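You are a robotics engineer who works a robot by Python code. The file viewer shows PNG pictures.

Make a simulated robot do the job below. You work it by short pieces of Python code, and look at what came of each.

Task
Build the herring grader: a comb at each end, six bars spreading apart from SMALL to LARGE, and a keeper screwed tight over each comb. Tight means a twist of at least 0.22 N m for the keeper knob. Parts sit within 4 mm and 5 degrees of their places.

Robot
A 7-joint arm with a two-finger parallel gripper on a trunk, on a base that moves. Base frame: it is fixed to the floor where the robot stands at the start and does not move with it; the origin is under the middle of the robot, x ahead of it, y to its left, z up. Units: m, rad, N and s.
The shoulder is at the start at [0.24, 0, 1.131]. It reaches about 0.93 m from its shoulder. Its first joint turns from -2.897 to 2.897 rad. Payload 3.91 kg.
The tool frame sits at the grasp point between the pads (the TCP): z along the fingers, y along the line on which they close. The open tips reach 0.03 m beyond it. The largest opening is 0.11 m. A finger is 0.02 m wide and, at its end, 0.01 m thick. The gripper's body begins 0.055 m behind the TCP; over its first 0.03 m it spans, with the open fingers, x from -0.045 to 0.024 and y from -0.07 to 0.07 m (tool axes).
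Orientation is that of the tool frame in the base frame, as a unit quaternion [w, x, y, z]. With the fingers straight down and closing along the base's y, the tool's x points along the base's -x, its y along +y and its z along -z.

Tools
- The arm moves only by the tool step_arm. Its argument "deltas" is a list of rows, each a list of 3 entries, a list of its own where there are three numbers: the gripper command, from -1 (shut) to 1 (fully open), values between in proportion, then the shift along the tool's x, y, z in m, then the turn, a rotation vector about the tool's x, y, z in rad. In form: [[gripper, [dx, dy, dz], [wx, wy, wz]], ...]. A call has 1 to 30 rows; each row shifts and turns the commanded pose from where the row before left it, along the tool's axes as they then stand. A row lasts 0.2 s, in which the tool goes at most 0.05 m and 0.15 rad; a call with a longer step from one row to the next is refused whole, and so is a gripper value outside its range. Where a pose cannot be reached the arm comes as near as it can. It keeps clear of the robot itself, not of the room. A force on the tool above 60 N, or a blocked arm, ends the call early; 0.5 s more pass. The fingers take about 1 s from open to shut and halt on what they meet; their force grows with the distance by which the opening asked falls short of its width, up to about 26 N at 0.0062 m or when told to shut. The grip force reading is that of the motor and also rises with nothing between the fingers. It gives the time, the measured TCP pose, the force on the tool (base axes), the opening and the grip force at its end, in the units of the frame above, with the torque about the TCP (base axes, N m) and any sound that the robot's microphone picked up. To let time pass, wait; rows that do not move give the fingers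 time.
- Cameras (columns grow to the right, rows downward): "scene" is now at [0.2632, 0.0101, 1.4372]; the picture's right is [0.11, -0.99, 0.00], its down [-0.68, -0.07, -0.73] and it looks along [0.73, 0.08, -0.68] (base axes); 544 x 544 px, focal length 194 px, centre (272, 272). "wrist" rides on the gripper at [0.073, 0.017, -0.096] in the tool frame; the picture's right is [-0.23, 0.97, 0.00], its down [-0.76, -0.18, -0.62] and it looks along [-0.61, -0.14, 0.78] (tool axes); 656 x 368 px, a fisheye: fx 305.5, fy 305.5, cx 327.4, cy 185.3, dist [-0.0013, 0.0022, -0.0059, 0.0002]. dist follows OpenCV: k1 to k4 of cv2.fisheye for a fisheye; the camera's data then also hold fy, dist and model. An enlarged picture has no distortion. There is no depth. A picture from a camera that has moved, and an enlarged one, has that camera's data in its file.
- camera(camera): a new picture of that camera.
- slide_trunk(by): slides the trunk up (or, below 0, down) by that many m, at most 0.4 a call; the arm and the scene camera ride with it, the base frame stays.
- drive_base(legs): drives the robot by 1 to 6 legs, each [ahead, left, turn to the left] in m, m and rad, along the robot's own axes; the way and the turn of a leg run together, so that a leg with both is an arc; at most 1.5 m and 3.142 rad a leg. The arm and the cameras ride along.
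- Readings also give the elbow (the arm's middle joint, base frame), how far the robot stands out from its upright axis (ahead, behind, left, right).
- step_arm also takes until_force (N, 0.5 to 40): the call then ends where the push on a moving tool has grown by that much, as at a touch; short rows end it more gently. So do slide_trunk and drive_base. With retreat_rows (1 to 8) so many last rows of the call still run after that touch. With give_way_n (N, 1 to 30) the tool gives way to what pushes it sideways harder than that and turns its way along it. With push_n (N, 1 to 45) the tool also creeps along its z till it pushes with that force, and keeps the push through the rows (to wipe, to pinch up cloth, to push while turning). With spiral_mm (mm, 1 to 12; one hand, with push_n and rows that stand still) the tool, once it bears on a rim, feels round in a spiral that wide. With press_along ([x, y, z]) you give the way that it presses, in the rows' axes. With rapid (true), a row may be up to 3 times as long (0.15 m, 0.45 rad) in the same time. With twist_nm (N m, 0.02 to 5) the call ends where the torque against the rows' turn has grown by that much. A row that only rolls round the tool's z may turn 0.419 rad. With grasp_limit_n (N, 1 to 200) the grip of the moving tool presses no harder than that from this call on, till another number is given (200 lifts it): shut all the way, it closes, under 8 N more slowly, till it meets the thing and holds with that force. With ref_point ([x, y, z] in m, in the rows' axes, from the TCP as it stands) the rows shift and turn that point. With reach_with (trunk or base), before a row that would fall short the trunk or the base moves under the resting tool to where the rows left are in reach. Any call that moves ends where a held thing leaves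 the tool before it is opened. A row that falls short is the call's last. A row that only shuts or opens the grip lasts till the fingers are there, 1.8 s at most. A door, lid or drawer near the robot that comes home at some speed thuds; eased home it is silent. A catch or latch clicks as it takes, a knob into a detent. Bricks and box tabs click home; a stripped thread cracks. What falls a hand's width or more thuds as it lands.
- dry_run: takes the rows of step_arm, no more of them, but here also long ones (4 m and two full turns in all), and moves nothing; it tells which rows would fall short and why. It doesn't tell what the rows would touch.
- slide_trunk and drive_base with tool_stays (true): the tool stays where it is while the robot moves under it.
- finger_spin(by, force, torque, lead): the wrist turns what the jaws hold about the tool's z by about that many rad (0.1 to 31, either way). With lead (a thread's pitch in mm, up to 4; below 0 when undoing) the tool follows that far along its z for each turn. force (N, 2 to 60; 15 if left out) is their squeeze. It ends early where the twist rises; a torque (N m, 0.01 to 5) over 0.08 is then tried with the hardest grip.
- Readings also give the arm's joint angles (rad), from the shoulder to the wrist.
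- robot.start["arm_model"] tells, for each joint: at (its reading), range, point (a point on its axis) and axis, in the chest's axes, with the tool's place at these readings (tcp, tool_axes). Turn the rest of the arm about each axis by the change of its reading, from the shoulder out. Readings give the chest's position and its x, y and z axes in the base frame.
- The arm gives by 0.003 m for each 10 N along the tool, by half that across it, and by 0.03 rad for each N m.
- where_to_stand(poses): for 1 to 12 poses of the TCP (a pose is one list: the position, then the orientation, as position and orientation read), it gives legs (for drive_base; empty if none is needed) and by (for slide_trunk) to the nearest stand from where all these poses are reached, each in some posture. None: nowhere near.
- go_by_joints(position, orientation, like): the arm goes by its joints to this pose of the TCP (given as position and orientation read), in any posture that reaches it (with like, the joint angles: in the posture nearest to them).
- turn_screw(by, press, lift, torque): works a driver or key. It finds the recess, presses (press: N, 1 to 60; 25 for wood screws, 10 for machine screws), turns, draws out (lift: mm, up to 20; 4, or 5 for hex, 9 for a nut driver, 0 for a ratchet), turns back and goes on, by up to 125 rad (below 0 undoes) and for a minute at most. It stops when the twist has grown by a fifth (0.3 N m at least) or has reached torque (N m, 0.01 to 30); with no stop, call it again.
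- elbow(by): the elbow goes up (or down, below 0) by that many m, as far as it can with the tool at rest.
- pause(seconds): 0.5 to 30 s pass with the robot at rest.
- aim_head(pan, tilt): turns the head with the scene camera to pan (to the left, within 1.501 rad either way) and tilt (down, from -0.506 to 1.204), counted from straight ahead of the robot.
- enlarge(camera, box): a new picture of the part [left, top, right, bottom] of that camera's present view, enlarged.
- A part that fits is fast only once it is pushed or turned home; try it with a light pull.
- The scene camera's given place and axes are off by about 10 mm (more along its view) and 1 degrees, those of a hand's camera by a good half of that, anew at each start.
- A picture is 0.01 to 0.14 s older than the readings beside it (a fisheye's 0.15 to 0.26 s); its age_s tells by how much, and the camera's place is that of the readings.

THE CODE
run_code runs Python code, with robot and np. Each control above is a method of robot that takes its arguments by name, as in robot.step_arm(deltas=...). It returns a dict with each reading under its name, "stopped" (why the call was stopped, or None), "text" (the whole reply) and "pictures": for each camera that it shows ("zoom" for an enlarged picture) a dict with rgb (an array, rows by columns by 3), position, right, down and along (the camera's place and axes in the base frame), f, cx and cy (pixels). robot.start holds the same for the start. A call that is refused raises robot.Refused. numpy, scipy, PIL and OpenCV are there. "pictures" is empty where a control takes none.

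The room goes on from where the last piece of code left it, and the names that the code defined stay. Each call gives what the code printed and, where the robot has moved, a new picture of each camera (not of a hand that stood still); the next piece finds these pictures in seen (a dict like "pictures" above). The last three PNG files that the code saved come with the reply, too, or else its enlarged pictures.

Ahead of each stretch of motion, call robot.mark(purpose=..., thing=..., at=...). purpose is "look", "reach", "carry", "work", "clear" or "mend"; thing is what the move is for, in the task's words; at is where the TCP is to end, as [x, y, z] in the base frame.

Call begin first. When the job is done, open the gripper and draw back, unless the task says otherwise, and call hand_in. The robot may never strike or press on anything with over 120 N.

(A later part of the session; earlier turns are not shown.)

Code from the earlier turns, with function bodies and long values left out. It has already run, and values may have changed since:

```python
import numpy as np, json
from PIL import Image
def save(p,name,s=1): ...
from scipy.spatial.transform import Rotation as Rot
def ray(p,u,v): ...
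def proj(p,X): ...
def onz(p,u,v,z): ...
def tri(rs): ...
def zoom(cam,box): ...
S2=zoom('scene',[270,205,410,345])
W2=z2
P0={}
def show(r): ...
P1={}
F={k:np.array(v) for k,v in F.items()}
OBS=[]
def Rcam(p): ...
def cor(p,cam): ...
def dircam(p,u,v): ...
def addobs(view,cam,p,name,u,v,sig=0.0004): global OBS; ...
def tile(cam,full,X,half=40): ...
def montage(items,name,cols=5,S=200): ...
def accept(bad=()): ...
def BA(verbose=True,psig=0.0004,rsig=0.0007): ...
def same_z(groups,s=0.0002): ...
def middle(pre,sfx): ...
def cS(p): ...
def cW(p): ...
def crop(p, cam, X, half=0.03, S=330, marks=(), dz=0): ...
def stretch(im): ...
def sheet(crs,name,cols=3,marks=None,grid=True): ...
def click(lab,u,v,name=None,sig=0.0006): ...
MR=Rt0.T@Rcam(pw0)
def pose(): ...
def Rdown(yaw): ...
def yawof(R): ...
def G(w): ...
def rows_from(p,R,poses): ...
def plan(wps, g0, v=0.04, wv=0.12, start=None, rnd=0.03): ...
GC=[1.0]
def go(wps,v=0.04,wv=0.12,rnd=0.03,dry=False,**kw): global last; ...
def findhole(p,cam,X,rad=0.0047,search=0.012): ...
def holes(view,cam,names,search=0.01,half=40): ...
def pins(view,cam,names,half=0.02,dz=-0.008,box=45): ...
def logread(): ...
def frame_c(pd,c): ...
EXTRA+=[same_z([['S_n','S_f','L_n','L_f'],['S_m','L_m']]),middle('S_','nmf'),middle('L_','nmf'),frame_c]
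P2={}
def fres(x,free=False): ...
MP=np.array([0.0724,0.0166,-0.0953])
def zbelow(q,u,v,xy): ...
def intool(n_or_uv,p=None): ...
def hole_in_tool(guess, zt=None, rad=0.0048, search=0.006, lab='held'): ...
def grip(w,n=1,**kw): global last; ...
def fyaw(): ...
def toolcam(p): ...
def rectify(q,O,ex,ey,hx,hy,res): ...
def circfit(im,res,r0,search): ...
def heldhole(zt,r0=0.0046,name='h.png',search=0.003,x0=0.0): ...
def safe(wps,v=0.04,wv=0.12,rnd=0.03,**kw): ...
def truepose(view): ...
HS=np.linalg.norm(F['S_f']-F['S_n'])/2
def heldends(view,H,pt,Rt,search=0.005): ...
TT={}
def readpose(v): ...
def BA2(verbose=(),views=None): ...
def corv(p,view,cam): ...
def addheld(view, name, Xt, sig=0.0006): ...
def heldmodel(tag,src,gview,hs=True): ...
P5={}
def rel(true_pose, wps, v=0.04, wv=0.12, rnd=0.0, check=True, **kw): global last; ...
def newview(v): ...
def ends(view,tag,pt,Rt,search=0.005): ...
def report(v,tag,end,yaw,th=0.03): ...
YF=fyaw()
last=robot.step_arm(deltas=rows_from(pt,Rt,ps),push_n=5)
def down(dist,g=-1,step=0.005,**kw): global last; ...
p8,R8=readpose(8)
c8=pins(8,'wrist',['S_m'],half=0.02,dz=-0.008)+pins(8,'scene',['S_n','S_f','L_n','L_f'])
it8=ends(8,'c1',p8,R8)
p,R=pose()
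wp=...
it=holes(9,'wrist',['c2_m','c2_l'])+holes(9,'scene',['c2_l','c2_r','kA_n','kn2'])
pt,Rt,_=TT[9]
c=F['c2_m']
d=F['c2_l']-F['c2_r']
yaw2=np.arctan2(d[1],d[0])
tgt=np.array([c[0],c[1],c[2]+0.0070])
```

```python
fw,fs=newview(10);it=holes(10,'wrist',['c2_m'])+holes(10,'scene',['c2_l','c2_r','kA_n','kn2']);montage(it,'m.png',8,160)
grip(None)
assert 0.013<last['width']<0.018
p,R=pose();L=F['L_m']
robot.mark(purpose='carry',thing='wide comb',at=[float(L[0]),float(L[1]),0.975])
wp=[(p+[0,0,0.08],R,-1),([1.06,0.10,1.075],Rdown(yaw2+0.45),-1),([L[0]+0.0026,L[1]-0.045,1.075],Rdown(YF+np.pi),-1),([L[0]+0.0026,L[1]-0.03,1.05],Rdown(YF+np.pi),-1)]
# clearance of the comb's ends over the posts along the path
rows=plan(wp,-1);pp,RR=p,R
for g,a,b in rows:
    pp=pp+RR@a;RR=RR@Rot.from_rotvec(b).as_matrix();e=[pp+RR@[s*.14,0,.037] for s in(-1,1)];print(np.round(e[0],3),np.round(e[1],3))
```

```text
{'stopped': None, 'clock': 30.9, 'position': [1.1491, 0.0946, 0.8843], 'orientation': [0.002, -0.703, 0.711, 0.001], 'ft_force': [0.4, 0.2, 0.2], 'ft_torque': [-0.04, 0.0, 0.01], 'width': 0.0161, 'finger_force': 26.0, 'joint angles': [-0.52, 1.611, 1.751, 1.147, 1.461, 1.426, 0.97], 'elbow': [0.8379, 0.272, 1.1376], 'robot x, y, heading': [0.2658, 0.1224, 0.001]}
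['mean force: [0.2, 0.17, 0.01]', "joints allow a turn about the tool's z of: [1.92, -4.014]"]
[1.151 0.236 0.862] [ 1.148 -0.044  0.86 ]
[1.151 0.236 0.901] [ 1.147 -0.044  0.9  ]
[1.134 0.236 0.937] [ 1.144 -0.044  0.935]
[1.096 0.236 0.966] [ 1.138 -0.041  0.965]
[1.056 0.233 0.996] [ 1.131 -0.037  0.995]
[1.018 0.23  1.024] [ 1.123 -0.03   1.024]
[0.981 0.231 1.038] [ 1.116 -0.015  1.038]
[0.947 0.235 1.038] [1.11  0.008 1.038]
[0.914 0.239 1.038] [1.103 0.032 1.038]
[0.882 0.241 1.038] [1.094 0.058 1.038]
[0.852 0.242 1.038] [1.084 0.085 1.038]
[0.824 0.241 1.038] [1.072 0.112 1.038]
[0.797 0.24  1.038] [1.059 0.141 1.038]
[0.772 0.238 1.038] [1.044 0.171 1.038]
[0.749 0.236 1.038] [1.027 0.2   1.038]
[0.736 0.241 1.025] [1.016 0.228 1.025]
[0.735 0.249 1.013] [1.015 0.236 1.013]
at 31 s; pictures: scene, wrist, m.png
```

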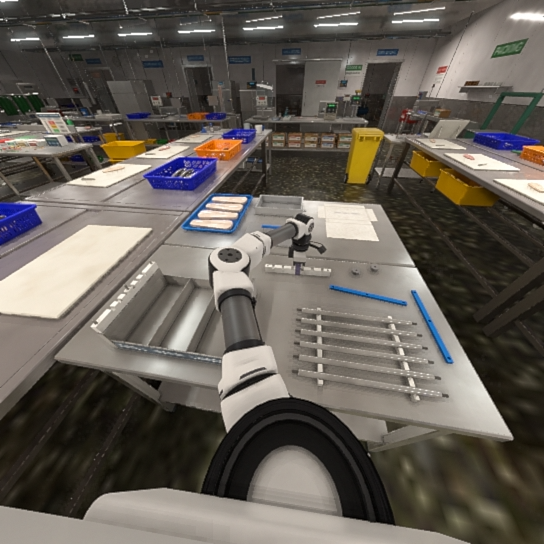

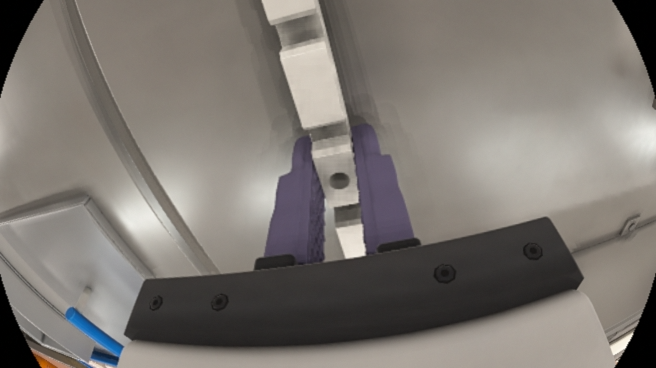

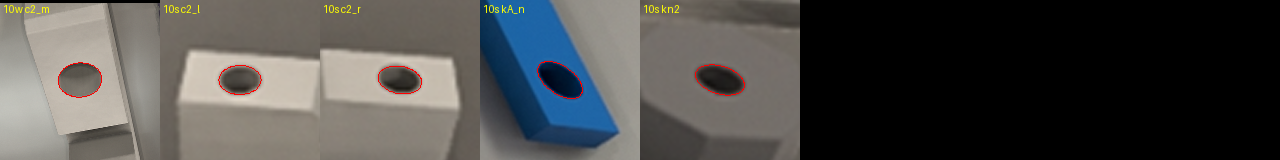

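```python
accept()
addobs(2,'wrist',P2['fR'],'tab',607/1.5,51/1.5,0.0008);addobs(2,'scene',P2['S_L'],'tab',617/1.8,491/1.8,0.0006);addobs(0,'scene',P0['S_large'],'tab',657/1.8,649/1.8,0.0006);addobs(0,'wrist',P0['W3'],'tab',561/1.5,609/1.5,0.0008);addobs(5,'scene',P5['s2'],'tab',942/1.8,259/1.8,0.0006)
F['tab']=np.array([0.872,0.25,0.853])
H2=heldhole(0.0063,x0=-0.002)
Rg=Rdown(YF+np.pi);pg=F['L_m']-Rg@(H2+[0,0,0.030+0.015]);p,R=pose()
wp=[(p+[0,0,0.08],R,-1),([1.06,0.11,1.075],Rdown(yaw2+0.45),-1),(pg+[0,-0.005,0.04],Rg,-1),(pg,Rg,-1)]
robot.mark(purpose='carry',thing='wide comb',at=[float(pg[0]),float(pg[1]),0.975])
r=safe(wp,rnd=0.02)
fw,fs=newview(11);p11,R11=readpose(11);print(p11-pg)
H2=heldhole(0.0063,x0=-0.002);addheld(11,'Tc2m',H2)
F['Tc2a']=H2+[-HS,0,0];F['Tc2b']=H2+[HS,0,0]
it=ends(11,'c2',p11,R11)+holes(11,'scene',['kB_l','kA_n','kn2']);montage(it,'m.png',5,200)
sheet(pins(11,'scene',['S_n','L_n','L_m','L_f'])+pins(11,'wrist',['d1','d2','tab'],dz=0)+pins(11,'wrist',['S_n']),'p.png',4)
```

```text
hole in tool [-0.0022 -0.0001  0.0063] dia 0.009270250217721774
17 rows
{'stopped': None, 'clock': 34.7, 'position': [0.8743, 0.2742, 1.0433], 'orientation': [0.002, 1.0, -0.029, 0.001], 'ft_force': [0.2, 0.3, -1.6], 'ft_torque': [-0.01, -0.03, 0.03], 'width': 0.0161, 'finger_force': 26.5, 'joint angles': [-1.506, 1.868, 1.403, 2.122, 1.229, 1.548, -0.579], 'elbow': [0.5621, 0.4592, 1.2433], 'robot x, y, heading': [0.2658, 0.1224, 0.001]}
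["joints allow a turn about the tool's z of: [3.665, -0.698]"]
err mm [0.7223 1.1919 0.0726] rot deg [-0.2737 -0.1523 -0.4731]
[0.0003 0.0017 0.0005]
hole in tool [-0.002  -0.0002  0.0063] dia 0.00920560109217748
at 35 s; pictures: scene, wrist, h.png, m.png, p.png
```

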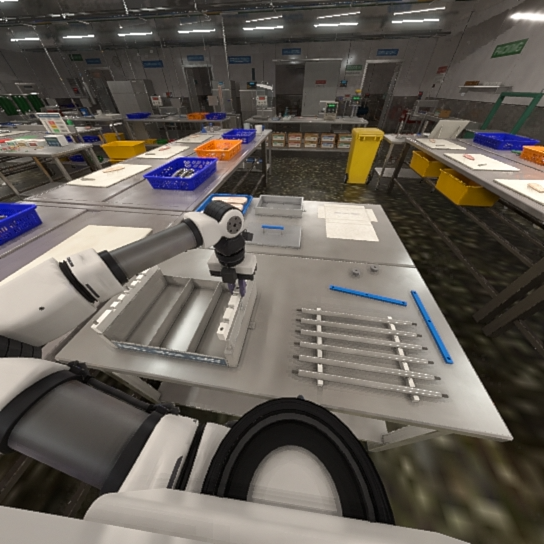

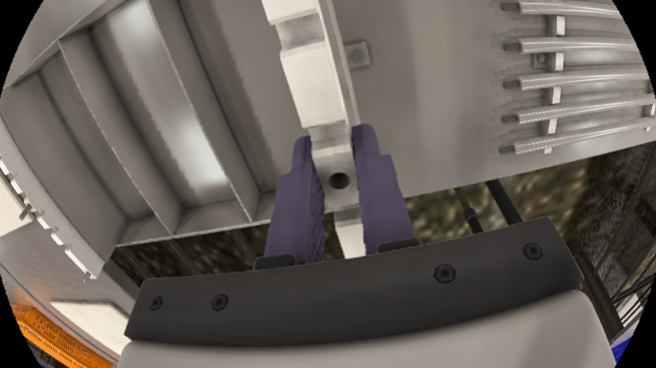

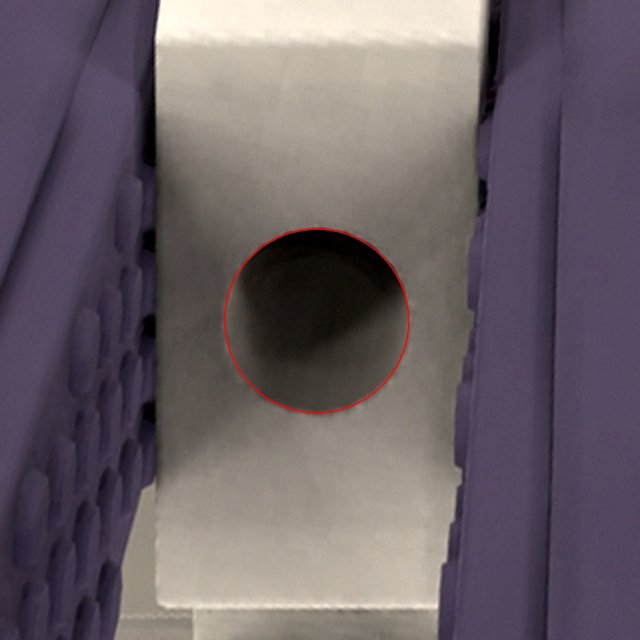

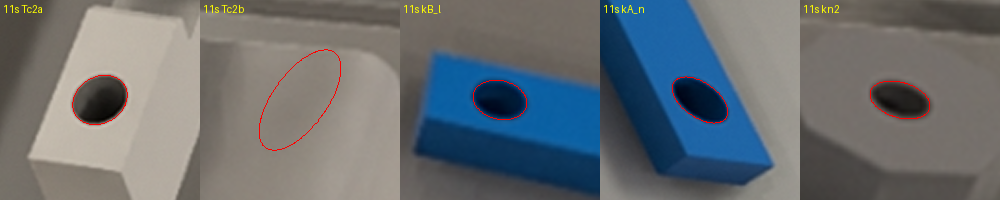

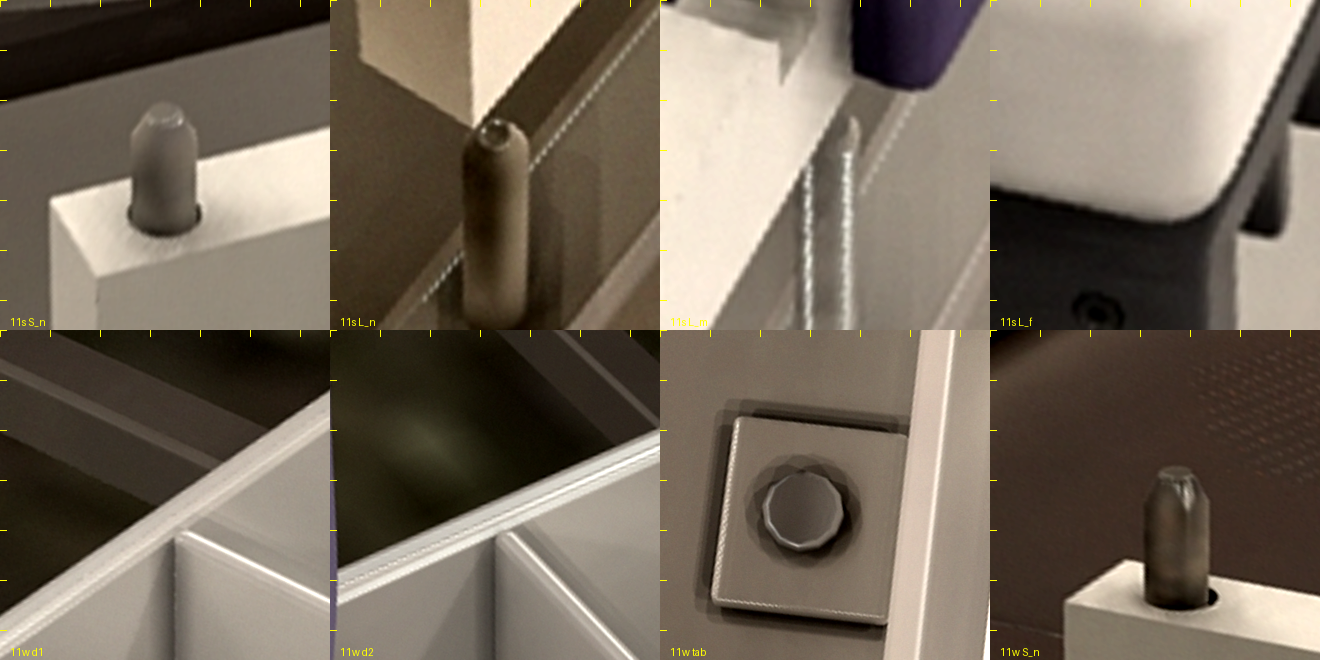

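```python
accept(['11s Tc2b'])
for lab,uv in {'11s S_n':(165,112),'11s L_n':(166,133),'11w tab':(143,178),'11w S_n':(186,141)}.items(): click(lab,*uv)
for lab,uv in {'11w d1':(182,203),'11w d2':(173,203)}.items(): click(lab,*uv,sig=0.001)
EXTRA.append(heldmodel('c2','c2_m',10))
EXTRA.append(lambda pd,c:[(pd['Tc2m'][2]-(MP+MR@c[3:])[2]-0.1035)/0.0005] if 'Tc2m' in pd else [])
BA2(['L_','Tc2','tab']);YF=fyaw();F['Tc2b']=2*F['Tc2m']-F['Tc2a'];report(11,'c2','L',YF+np.pi);print(np.degrees(YF))
```

```text
cal [-0.0005 -0.0084  0.0078 -0.0035 -0.0017 -0.0045] [-0.0051 -0.0033  0.008  -0.0053  0.0017 -0.0097] cam in tool [ 0.0772  0.0141 -0.0977]
rms mm 0.17 worst [(5, 's', 'Tc1b', 0.79), (0, 's', 'tab', 0.6), (0, 's', 'd1', 0.54), (5, 's', 'Tc1a', 0.53)]
L_f [1.0003 0.2661 0.9846] [0.5 0.5 1.1]
L_m [0.8724 0.2722 0.9907] [0.5 0.5 1.1]
L_n [0.7446 0.2783 0.9846] [0.5 0.5 1.1]
Tc2a [-0.1298 -0.      0.0059] [0.6 0.3 1.2]
Tc2m [-0.0018 -0.0001  0.0058] [0.6 0.2 1.1]
tab [0.8712 0.2485 0.8534] [0.6 0.5 1.3]
view 6 rot deg [-0.09  0.11  0.17] mm [ 0.1 -0.1  0.3]
view 7 rot deg [-0.07  0.03  0.16] mm [ 1.   0.8 -0.2]
view 8 rot deg [-0.  0.  0.] mm [ 0.2  0.6 -0. ]
view 9 rot deg [ 0. -0.  0.] mm [0.1 0.3 0.1]
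view 10 rot deg [ 0. -0. -0.] mm [0.2 0.6 0.4]
view 11 rot deg [0.17 0.12 0.14] mm [-1.2 -0.1  1.7]
true [0.8735 0.2736 1.0446] rot err deg [-0.1032 -0.0305 -0.3421]
a n hole bottom - pin top mm [-0.7013  2.2351 24.0369]
m m hole bottom - pin top mm [-0.7094  1.443  18.0855]
b f hole bottom - pin top mm [-0.7749  0.7438 24.4296]
-2.732575954732448
at 35 s; pictures: none, as the robot has not moved
```

```python
def lower(view,H,end,yaw,th,total,until=6,first=0.008,step=0.005):
    global last
    pt,Rt,_=TT[view];Rg=Rdown(yaw);pg=F[end+'_m']-Rg@(H+[0,0,th]);z0=pt[2];print('touch would be at z',pg[2])
    rv=Rot.from_matrix(Rg@Rt.T).as_rotvec();ps=[]
    for t in(.5,1): ps.append((-1,np.r_[(pt+(pg-pt)*t)[:2],z0-first*t],Rot.from_rotvec(rv*t).as_matrix()@Rt))
    zs=np.arange(z0-first-step,pg[2]-total-step+1e-6,-step)
    ps+=[(-1,np.r_[pg[:2],z],Rg) for z in zs]
    last=robot.step_arm(deltas=rows_from(pt,Rt,ps),until_force=until);show(last);return pg
pg=lower(11,F['Tc2m'],'L',YF+np.pi,0.030,0.054)
```

```text
touch would be at z 1.0264811885600442
{'stopped': "stopped in row 6: the force on the tool changed by as much as was asked; the commanded pose now lies on the row's line, as far along as the tool got", 'clock': 36.4, 'position': [0.8734, 0.2727, 1.0259], 'orientation': [0.002, 1.0, -0.023, 0.002], 'ft_force': [0.0, 0.1, -1.4], 'ft_torque': [-0.01, -0.01, 0.0], 'width': 0.0161, 'finger_force': 26.1, 'joint angles': [-1.503, 1.854, 1.44, 2.138, 1.262, 1.522, -0.6], 'elbow': [0.5616, 0.4637, 1.2348], 'robot x, y, heading': [0.2659, 0.1224, 0.001]}
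["joints allow a turn about the tool's z of: [3.665, -0.873]", "stopped in row 6: the force on the tool changed by as much as was asked; the commanded pose now lies on the row's line, as far along as the tool got"]
at 36 s; pictures: scene, wrist
```

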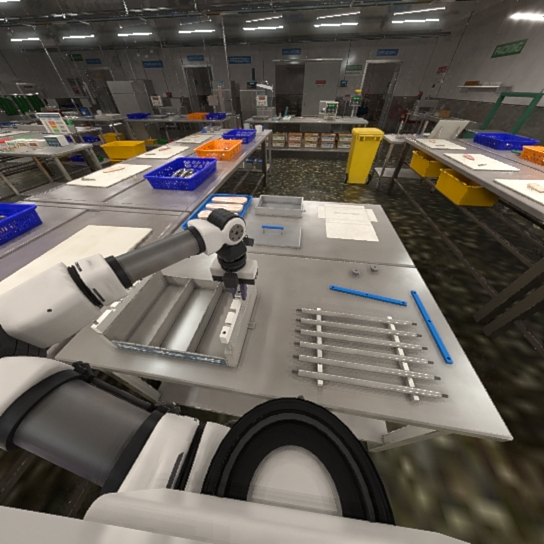

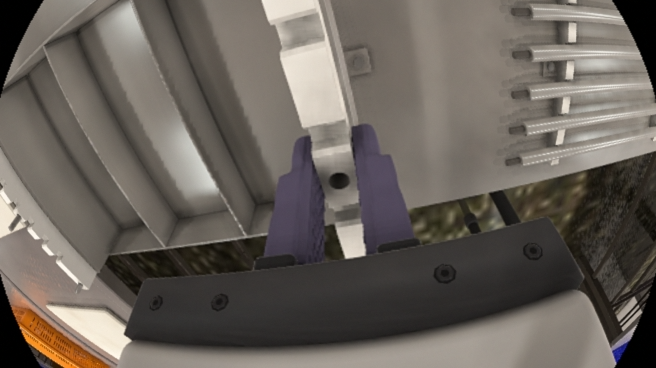

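```python
fw,fs=newview(12);p12,R12=readpose(12);print(p12-pg)
it=ends(12,'c2',p12,R12)[:1]+holes(12,'scene',['kB_l','kA_n','kn2']);montage(it,'m.png',5,200)
sheet(pins(12,'scene',['S_n','L_n'])+pins(12,'wrist',['d1','d2','tab'],dz=0)+pins(12,'wrist',['S_n']),'p.png',3)
```

```text
[-0.0004  0.0003 -0.0007]
at 36 s; pictures: m.png, p.png
```

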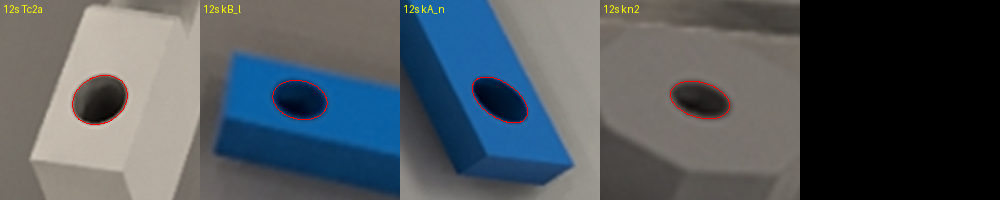

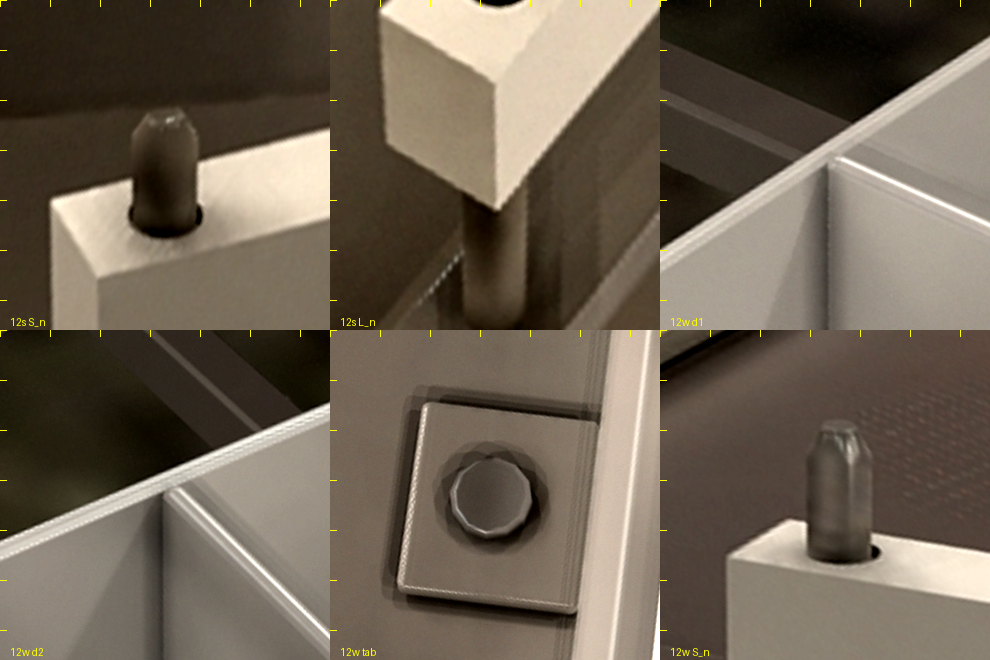

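```python
accept()
for lab,uv in {'12s S_n':(166,116),'12w tab':(161,164),'12w S_n':(179,96)}.items(): click(lab,*uv)
for lab,uv in {'12w d1':(175,160),'12w d2':(170,160)}.items(): click(lab,*uv,sig=0.001)
BA2(['L_m','Tc2']);YF=fyaw();F['Tc2b']=2*F['Tc2m']-F['Tc2a'];report(12,'c2','L',YF+np.pi)
```

```text
cal [-0.001  -0.005   0.0024 -0.0038 -0.0013 -0.0041] [-0.005  -0.005   0.0062 -0.0044  0.0012 -0.0099] cam in tool [ 0.0768  0.0137 -0.0977]
rms mm 0.39 worst [(12, 's', 'Tc2b', 4.24), (5, 's', 'Tc1b', 1.02), (12, 's', 'S_n', 0.83), (0, 'w', 'tab', 0.73)]
L_m [0.8726 0.2723 0.991 ] [0.5 0.5 1.1]
Tc2a [-0.1293 -0.0001  0.0044] [0.6 0.3 1.1]
Tc2b [0.127  0.0005 0.0041] [0.6 0.3 1.1]
Tc2m [-0.0012  0.0002  0.0042] [0.5 0.2 1.1]
view 7 rot deg [-0.12  0.07  0.05] mm [0.8 1.2 0. ]
view 8 rot deg [-0.  0.  0.] mm [0.  1.  0.1]
view 9 rot deg [ 0.01 -0.01  0.  ] mm [0.7 0.6 0.2]
view 10 rot deg [ 0. -0. -0.] mm [ 1.   1.9 -0.6]
view 11 rot deg [ 0.32  0.02 -0.33] mm [-1.7 -1.4  1.2]
view 12 rot deg [ 0.08 -0.06 -0.27] mm [ 0.  -1.2 -1. ]
true [0.8739 0.2712 1.0248] rot err deg [-0.1562 -0.1743 -0.4875]
a n hole bottom - pin top mm [0.0851 0.1007 5.1335]
m m hole bottom - pin top mm [ 0.1186 -1.2476 -0.4246]
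b f hole bottom - pin top mm [ 0.0972 -2.5867  6.1774]
at 36 s; pictures: none, as the robot has not moved
```

```python
OBS=[o for o in OBS if o[2]!='Tc2b']
BA2(['L_m','Tc2']);YF=fyaw();F['Tc2b']=2*F['Tc2m']-F['Tc2a'];report(12,'c2','L',YF+np.pi)
```

```text
cal [-0.0003 -0.0082  0.0078 -0.0036 -0.0018 -0.0045] [-0.0051 -0.0031  0.0083 -0.0053  0.0017 -0.0099] cam in tool [ 0.0773  0.0141 -0.0977]
rms mm 0.17 worst [(5, 's', 'Tc1b', 0.79), (0, 's', 'tab', 0.66), (0, 's', 'd1', 0.57), (5, 's', 'Tc1a', 0.53)]
L_m [0.8724 0.2722 0.9908] [0.5 0.5 1.1]
Tc2a [-0.1296 -0.      0.0056] [0.5 0.3 1.2]
Tc2m [-0.0016 -0.      0.0056] [0.5 0.2 1. ]
view 7 rot deg [-0.08  0.04  0.13] mm [ 0.9  0.8 -0.1]
view 8 rot deg [-0.  0.  0.] mm [0.1 0.6 0. ]
view 9 rot deg [ 0. -0.  0.] mm [0.  0.3 0.1]
view 10 rot deg [ 0. -0. -0.] mm [0.2 0.7 0.3]
view 11 rot deg [0.22 0.04 0.11] mm [-1.5 -0.2  1.8]
view 12 rot deg [-0.07  0.07  0.28] mm [ 0.6  0.3 -0.6]
true [0.8744 0.2727 1.0252] rot err deg [-0.3094 -0.0392  0.2155]
a n hole bottom - pin top mm [ 0.5223 -0.0095  4.8272]
m m hole bottom - pin top mm [ 0.5456  0.4523 -1.1862]
b f hole bottom - pin top mm [0.5148 0.9945 5.0852]
at 36 s; pictures: none, as the robot has not moved
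```

```python
pt,Rt,_=TT[12]
ps=[(-1,pt+np.array([-.0003,-.0003,0])*min(i,1),Rt) for i in range(1,5)]
last=robot.step_arm(deltas=rows_from(pt,Rt,ps),push_n=6);show(last)
if last['position'][2]<1.019: down(last['position'][2]-0.9705,until_force=8)
```

```text
{'stopped': None, 'clock': 37.6, 'position': [0.8731, 0.2714, 1.0181], 'orientation': [0.002, 1.0, -0.023, 0.001], 'ft_force': [-0.2, 0.3, -1.3], 'ft_torque': [-0.01, 0.01, -0.02], 'width': 0.0161, 'finger_force': 26.3, 'joint angles': [-1.499, 1.845, 1.456, 2.147, 1.278, 1.511, -0.606], 'elbow': [0.5654, 0.4632, 1.234], 'robot x, y, heading': [0.2659, 0.1224, 0.001]}
['mean force: [-0.85, 0.44, -1.81]', "joints allow a turn about the tool's z of: [3.665, -1.047]"]
{'stopped': "stopped in row 10: the force on the tool changed by as much as was asked; the commanded pose now lies on the row's line, as far along as the tool got", 'clock': 40.6, 'position': [0.8736, 0.2717, 0.9748], 'orientation': [0.002, 1.0, -0.023, 0.0], 'ft_force': [0.3, 0.1, 0.2], 'ft_torque': [-0.02, -0.15, 0.03], 'width': 0.0161, 'finger_force': 26.1, 'joint angles': [-1.487, 1.799, 1.555, 2.169, 1.368, 1.454, -0.623], 'elbow': [0.573, 0.4703, 1.2142], 'robot x, y, heading': [0.2659, 0.1224, 0.001]}
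["joints allow a turn about the tool's z of: [3.665, -1.92]", "stopped in row 10: the force on the tool changed by as much as was asked; the commanded pose now lies on the row's line, as far along as the tool got"]
at 41 s; pictures: scene, wrist
```

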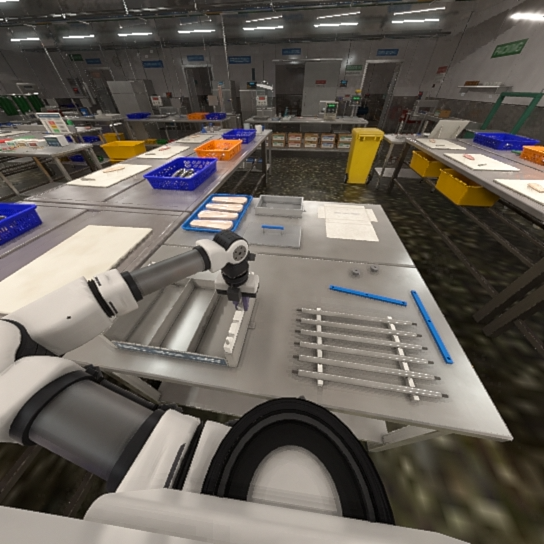

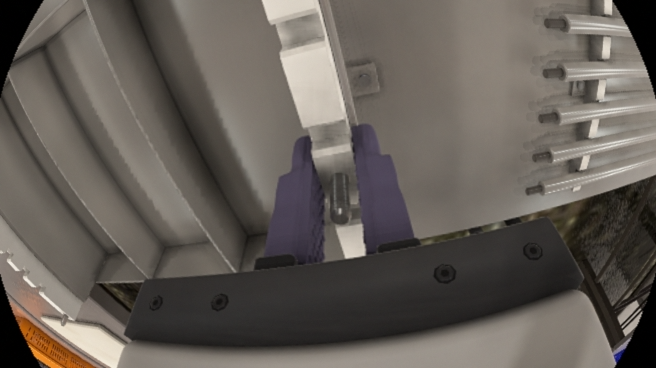

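```python
fw,fs=newview(13)
it=holes(13,'scene',['kB_l','kA_n','kn2','kA_f']);accept()
P13={'sl':zoom('scene',[283,298,373,388]),'sr':zoom('scene',[365,312,455,402]),'w':zoom('wrist',[500,0,640,200]),'sall':zoom('scene',[285,275,455,445])}
sheet(pins(13,'scene',['L_n'])+pins(13,'wrist',['tab'],dz=0)+pins(13,'wrist',['S_n','L_m']),'p.png',4)
save(P13['sl'],'a.png',1.8);save(P13['sr'],'b.png',1.8)
```

```text
at 41 s; pictures: p.png, a.png, b.png
```

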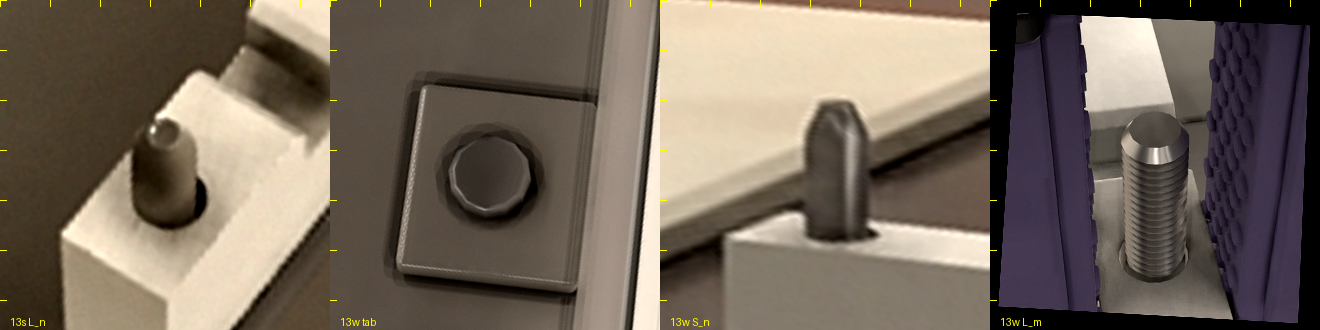

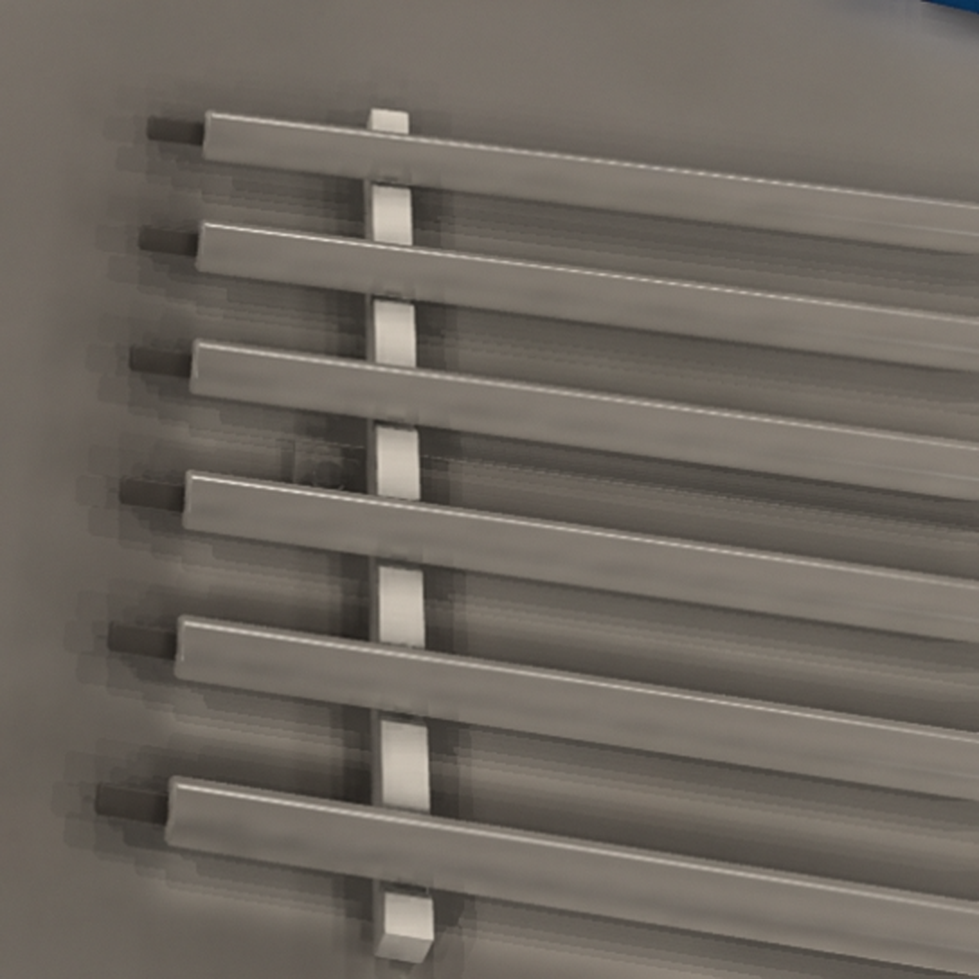

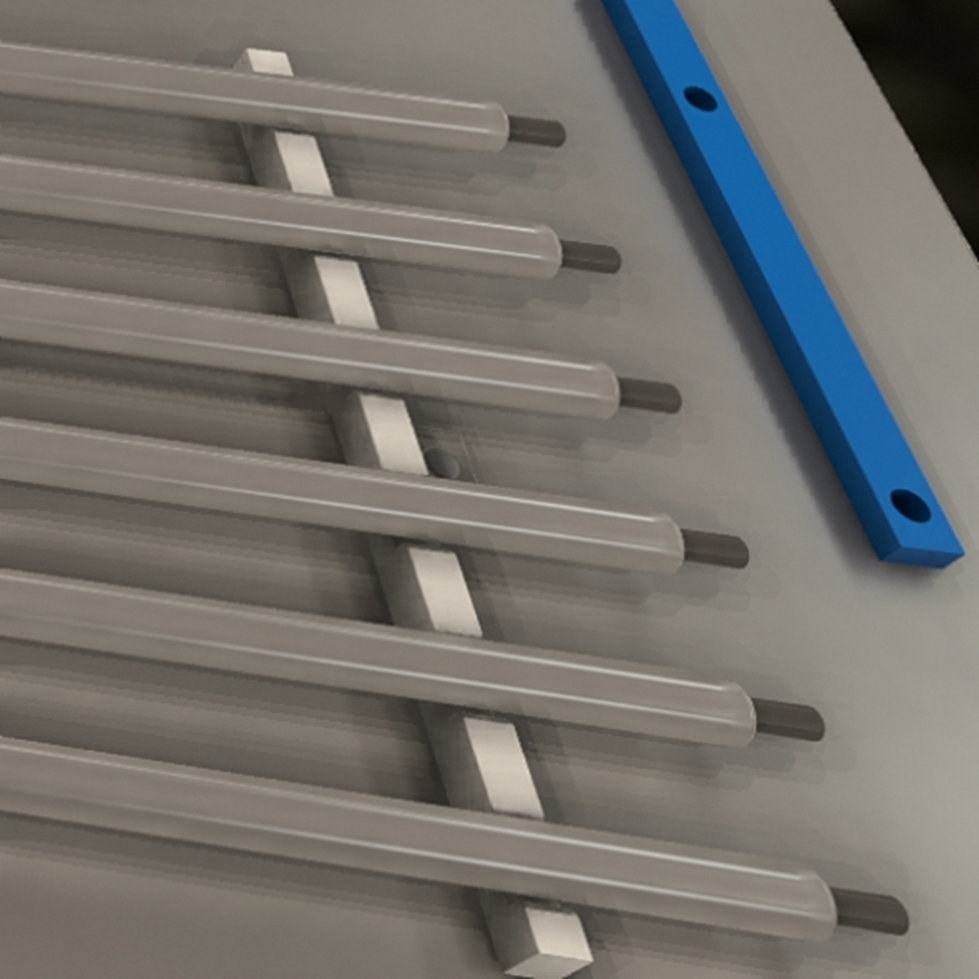

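```python
for lab,uv in {'13s L_n':(164,131),'13w tab':(160,175),'13w S_n':(176,104)}.items(): click(lab,*uv)
click('13w L_m',165,130,sig=0.001)
BA2(['L_m']);YF=fyaw()
sl=corv(P13['sl'],13,'scene');sr=corv(P13['sr'],13,'scene')
print(tri([ray(sl,95/1.8,801/1.8),ray(corv(P0['W3'],0,'wrist'),359/1.5,397/1.5)]))
print(tri([ray(sr,899/1.8,915/1.8),ray(corv(W2,0,'wrist'),264/1.5,397/1.5),ray(corv(S2,0,'scene'),390,395)]))
print(tri([ray(sr,560/1.8,134/1.8),ray(corv(W2,0,'wrist'),325/1.5,767/1.5),ray(corv(S2,0,'scene'),351,244)]))
w13=corv(P13['w'],13,'wrist');save(P13['w'],'a.png',1.5)
```

```text
cal [-0.0002 -0.0082  0.0078 -0.0036 -0.0017 -0.0045] [-0.005  -0.0031  0.0083 -0.0053  0.0016 -0.0099] cam in tool [ 0.0772  0.0141 -0.0977]
rms mm 0.17 worst [(5, 's', 'Tc1b', 0.79), (0, 's', 'tab', 0.61), (0, 's', 'd1', 0.58), (5, 's', 'Tc1a', 0.52)]
L_m [0.8724 0.2722 0.9909] [0.5 0.5 1.1]
view 8 rot deg [-0.  0.  0.] mm [ 0.2  0.6 -0. ]
view 9 rot deg [ 0. -0.  0.] mm [0.1 0.3 0.1]
view 10 rot deg [ 0. -0. -0.] mm [0.3 0.7 0.3]
view 11 rot deg [0.21 0.05 0.09] mm [-1.5 -0.3  1.9]
view 12 rot deg [-0.07  0.08  0.26] mm [ 0.6  0.2 -0.5]
view 13 rot deg [ 0.   -0.05  0.02] mm [-0.5  0.3 -0.6]
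(array([0.7288, 0.1076, 0.8688]), [0.0005060165012730315, 0.0005060165012729793])
(array([ 0.7101, -0.2891,  0.8687]), [0.0004358476976138178, 0.0005061761372310881, 0.00012476592557937133])
(array([ 0.9198, -0.2993,  0.8687]), [8.759693463490784e-05, 0.00034910511222512546, 0.00026778011254951904])
at 41 s; pictures: a.png
```

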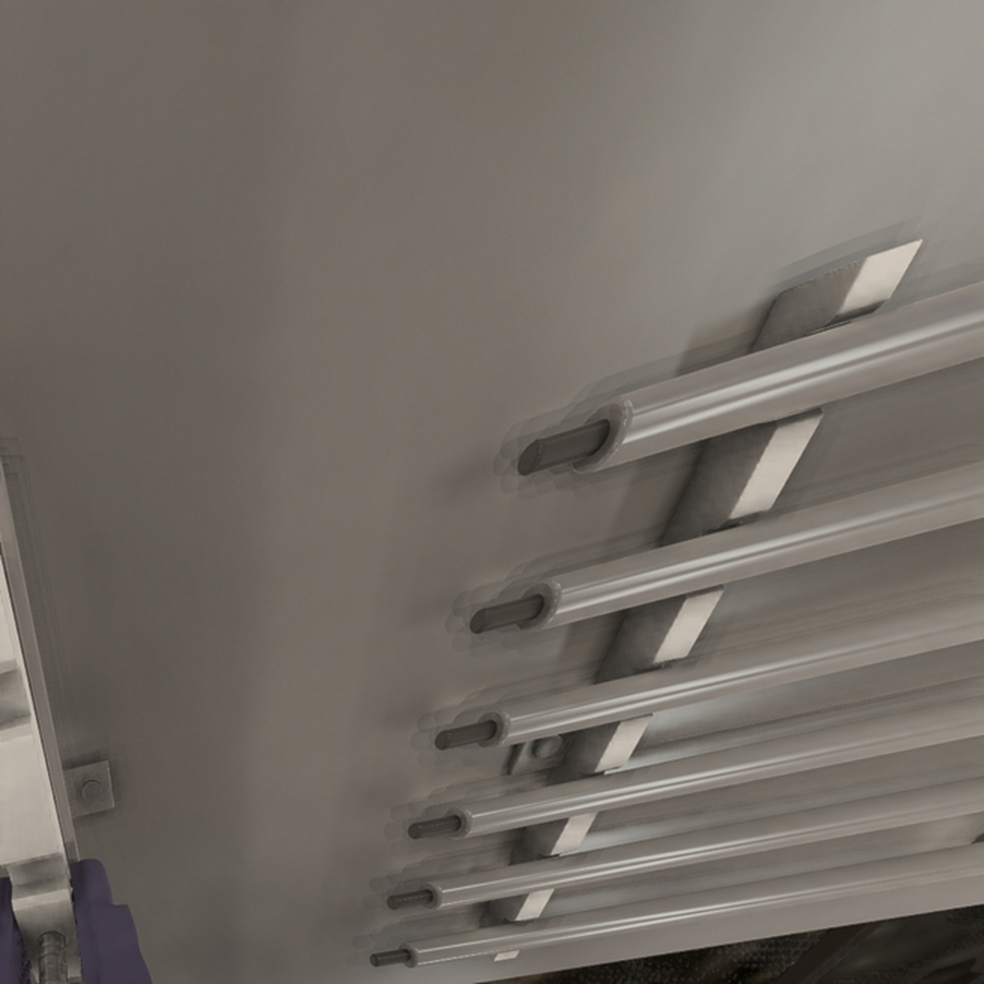

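```python
ZB=0.8687
Lt=[(95,801),(108,640),(120,492),(130,358),(139,238),(147,128)];Ls=[(169,810),(178,647),(186,500),(193,366),(200,246),(205,135)]
Rt_=[(899,915),(816,723),(741,552),(675,399),(615,260),(560,134)];Rs=[(820,906),(741,714),(670,543),(607,391),(550,252),(498,127)]
Wt=[(376,959),(394,901),(415,829),(443,741),(480,622),(531,457)]
BAR=[]
for i in range(6):
    a=onz(sl,*np.array(Lt[i])/1.8,ZB);b=onz(sr,*np.array(Rt_[i])/1.8,ZB);c=onz(sl,*np.array(Ls[i])/1.8,ZB);d=onz(sr,*np.array(Rs[i])/1.8,ZB)
    t=tri([ray(sl,*np.array(Lt[i])/1.8),ray(w13,*np.array(Wt[i])/1.5)])
    BAR.append((a,b));print(i,a,b,'mid',(a+b)/2,'len %.4f body %.4f yaw %.2f'%(np.linalg.norm(a-b),np.linalg.norm(c-d),np.degrees(np.arctan2(*(a-b)[1::-1]))),t[0])
print('ends apart',np.linalg.norm(F['S_m']-F['L_m']))
# combs, top views at their pick-up places
q=corv(P2['S_c1'],2,'scene');d=F['c1_f']-F['c1_n'];d/=np.linalg.norm(d);n=np.array([-d[1],d[0],0])
i1=rectify(q,F['c1_m'],d,-n,0.145,0.02,0.0002)
q=corv(P1['S_comb2'],1,'scene');d=F['c2_l']-F['c2_r'];d/=np.linalg.norm(d);n=np.array([-d[1],d[0],0])
i2=rectify(q,F['c2_m'],d,n,0.145,0.02,0.0002)
i3=rectify(q,F['c2_m']+n*0.008-[0,0,0.015],d,[0,0,-1],0.145,0.02,0.0002)
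i4=rectify(sl,BAR[0][0],(BAR[0][1]-BAR[0][0])/0.397,[-1,0.05,0]/np.linalg.norm([1,.05]),0.145,0.02,0.0002)
im=np.vstack([i1,i2,i3,i4]).copy()
for k in range(0,im.shape[1],50): im[195:205,k+25]=(255,0,0);im[395:405,k+25]=(255,0,0)
Image.fromarray(im).save('a.png');print(im.shape)
```

```text
0 [0.7283 0.1077 0.8687] [ 0.7105 -0.2895  0.8687] mid [ 0.7194 -0.0909  0.8687] len 0.3976 body 0.3614 yaw 87.44 [0.7293 0.1067 0.8672]
1 [0.7698 0.1056 0.8687] [ 0.7524 -0.2915  0.8687] mid [ 0.7611 -0.093   0.8687] len 0.3975 body 0.3613 yaw 87.50 [0.7711 0.1046 0.867 ]
2 [0.8121 0.1034 0.8687] [ 0.7942 -0.2933  0.8687] mid [ 0.8032 -0.0949  0.8687] len 0.3971 body 0.3611 yaw 87.42 [0.8135 0.1027 0.8669]
3 [0.8546 0.1015 0.8687] [ 0.836  -0.2954  0.8687] mid [ 0.8453 -0.097   0.8687] len 0.3973 body 0.3610 yaw 87.32 [0.855  0.1012 0.8684]
4 [0.8964 0.0996 0.8687] [ 0.878  -0.2975  0.8687] mid [ 0.8872 -0.099   0.8687] len 0.3975 body 0.3608 yaw 87.34 [0.8969 0.0992 0.8685]
5 [0.9383 0.0977 0.8687] [ 0.9199 -0.2994  0.8687] mid [ 0.9291 -0.1008  0.8687] len 0.3975 body 0.3609 yaw 87.35 [0.9392 0.0973 0.8684]
ends apart 0.3803667987854277
(800, 1449, 3)
at 41 s; pictures: a.png
```

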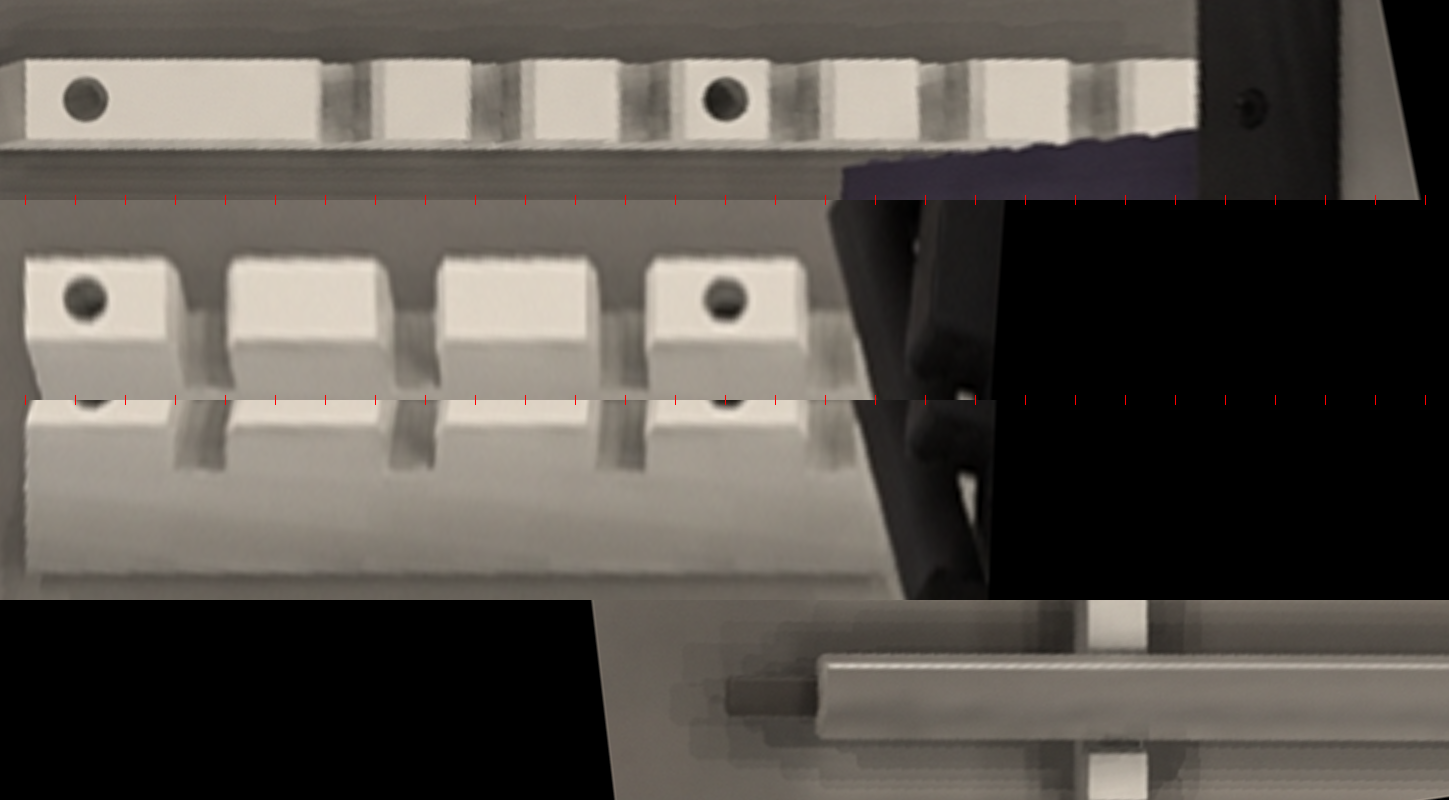

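```python
def skew(v): return np.array([[0,-v[2],v[1]],[v[2],0,-v[0]],[-v[1],v[0],0]])
def reading():
    p,R=pose();return (p+np.array(last['position']))/2,R
p_,R_=reading();CM={'p':p_,'R':R_,'S':np.diag([.0012]*3+[.003]*3)**2}
def kupdate(sp=(.0012,.0012,.0012)):
    p,R=reading();y=np.r_[p-CM['p'],Rot.from_matrix(R@CM['R'].T).as_rotvec()]
    N=np.diag(list(sp)+[.0035,.0035,.005])**2;K=CM['S']@np.linalg.inv(CM['S']+N);dx=K@y
    CM['p']=CM['p']+dx[:3];CM['R']=Rot.from_rotvec(dx[3:]).as_matrix()@CM['R'];CM['S']=(np.eye(6)-K)@CM['S'];return y
def step(rows,quiet=False,**kw):
    global last
    last=robot.step_arm(deltas=rows,**kw);p,R=CM['p'].copy(),CM['R'].copy()
    st=last['stopped'];short='out of reach' in last['text']
    n=len(rows)
    if st:
        import re;m=re.search(r'row (\d+)',st);n=int(m.group(1)) if m else n
    for g,a,b in rows[:n]: p=p+R@np.array(a);R=R@Rot.from_rotvec(b).as_matrix()
    A=np.eye(6);A[:3,3:]=-skew(p-CM['p']);CM['S']=A@CM['S']@A.T+np.diag([.0002]*3+[.0003]*3)**2;CM['p'],CM['R']=p,R
    if st or 'push_n' in kw: CM['S'][2,2]+=.05**2
    if short or 'spiral_mm' in kw: CM['S']+=np.diag([.05]*6)**2
    GC[0]=rows[n-1][0]
    moved=any(np.any(np.array(a)!=0) or np.any(np.array(b)!=0) for g,a,b in rows)
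    y=kupdate() if moved else None
    if not quiet:
        print('t',last['clock'],'pos',last['position'],'F',last['ft_force'],'M',last['ft_torque'],'w',last['width'],'ff',last['finger_force'],'q',last['joint angles'],'elbow z',last['elbow'][2],'|',st,'SHORT' if short else '')
        if moved and not st: print('   read-cmd mm',np.round(y[:3]*1000,1),'deg',np.round(np.degrees(y[3:]),2))
        ex=[l for l in last['text'].split('\n') if 'sound' in l or 'heard' in l or 'mean force' in l or 'out of reach' in l]
        if ex: print('   ',ex)
    return last
def move(wps,v=0.04,wv=0.12,rnd=0.03,**kw):
    rows=plan(wps,GC[0],v,wv,start=(CM['p'],CM['R']),rnd=rnd);assert len(rows)<=30,len(rows)
    t=robot.dry_run(deltas=rows)['text']
    assert 'every row is in reach' in t,t
    r=step(rows,**kw);assert 'until_force' in kw or not r['stopped'];return r
def grip(w,**kw): return step([[-1.0 if w is None else G(w),[0,0,0],[0,0,0]]],**kw)
def mark(pu,th,at): robot.mark(purpose=pu,thing=th,at=[round(float(a),4) for a in at])
YB=np.radians(87.38);BM=[(a+b)/2 for a,b in BAR];ZG=0.022
ex=np.array([np.cos(YF),np.sin(YF),0]);ey=np.array([-np.sin(YF),np.cos(YF),0]);ZC=0.969
def slot(i):
    k=i-2.5;a=F['S_m']+ex*k*.030;b=F['L_m']+ex*k*.042;a[2]=b[2]=ZC-0.005;return a,b,(a+b)/2,np.arctan2(*(a-b)[1::-1])
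for i in range(6): print(slot(i)[2],np.degrees(slot(i)[3]))
p=CM['p'];mark('clear','wide comb',p+[0,0,.08]);grip(0.032)
g5=BM[5]+[0,0,ZG];mark('reach','bar',g5)
r=move([(p+[0,0,0.075],Rdown(YF+np.pi),G(.032)),([0.92,0.0,1.03],Rdown(YB+0.15),G(.030)),(g5+[0,0,0.09],Rdown(YB),G(.030)),(g5+[0,0,0.03],Rdown(YB),G(.030))],wv=0.13,rnd=0.025)
def barview(zt,name='a.png'):
    fw=robot.camera(camera='wrist')['pictures']['wrist'];u,v=proj(toolcam(fw),[0.01,0,zt])
    q=toolcam(zoom('wrist',[u-100,max(v-100,0),u+100,max(v-100,0)+200]))
    im=rectify(q,[0.0,0,zt],[0,1,0],[-1,0,0],0.05,0.06,0.0002).copy()
    for x in(210,250,290): im[::4,x]=(255,0,0)
    Image.fromarray(im).save(name)
barview(reading()[0][2]-ZB)
```

```text
[0.7917 0.4665 0.964 ] 82.74119357152013
[0.8276 0.4648 0.964 ] 84.54146736212186
[0.8636 0.463  0.964 ] 86.34711284056297
[0.8995 0.4613 0.964 ] 88.15455854327274
[0.9355 0.4596 0.964 ] 89.96021160657028
[0.9715 0.4578 0.964 ] 91.76050047685378
t 41.4 pos [0.8736, 0.2718, 0.9748] F [0.3, -0.2, 0.0] M [0.02, 0.01, 0.0] w 0.0319 ff 0.0 q [-1.487, 1.799, 1.555, 2.169, 1.368, 1.454, -0.623] elbow z 1.2142 | None 
    ['mean force: [0.03, 0.08, 0.37]']
t 45.6 pos [0.9299, -0.0993, 0.9185] F [0.8, 0.6, -0.1] M [0.01, 0.01, 0.04] w 0.0297 ff 0.0 q [-0.454, 1.695, 1.681, 1.895, 1.489, 1.431, 0.188] elbow z 1.1739 | None 
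   read-cmd mm [ 1.   1.2 -2.8] deg [ 0.18  0.02 -0.  ]
at 46 s; pictures: scene, wrist, a.png
```

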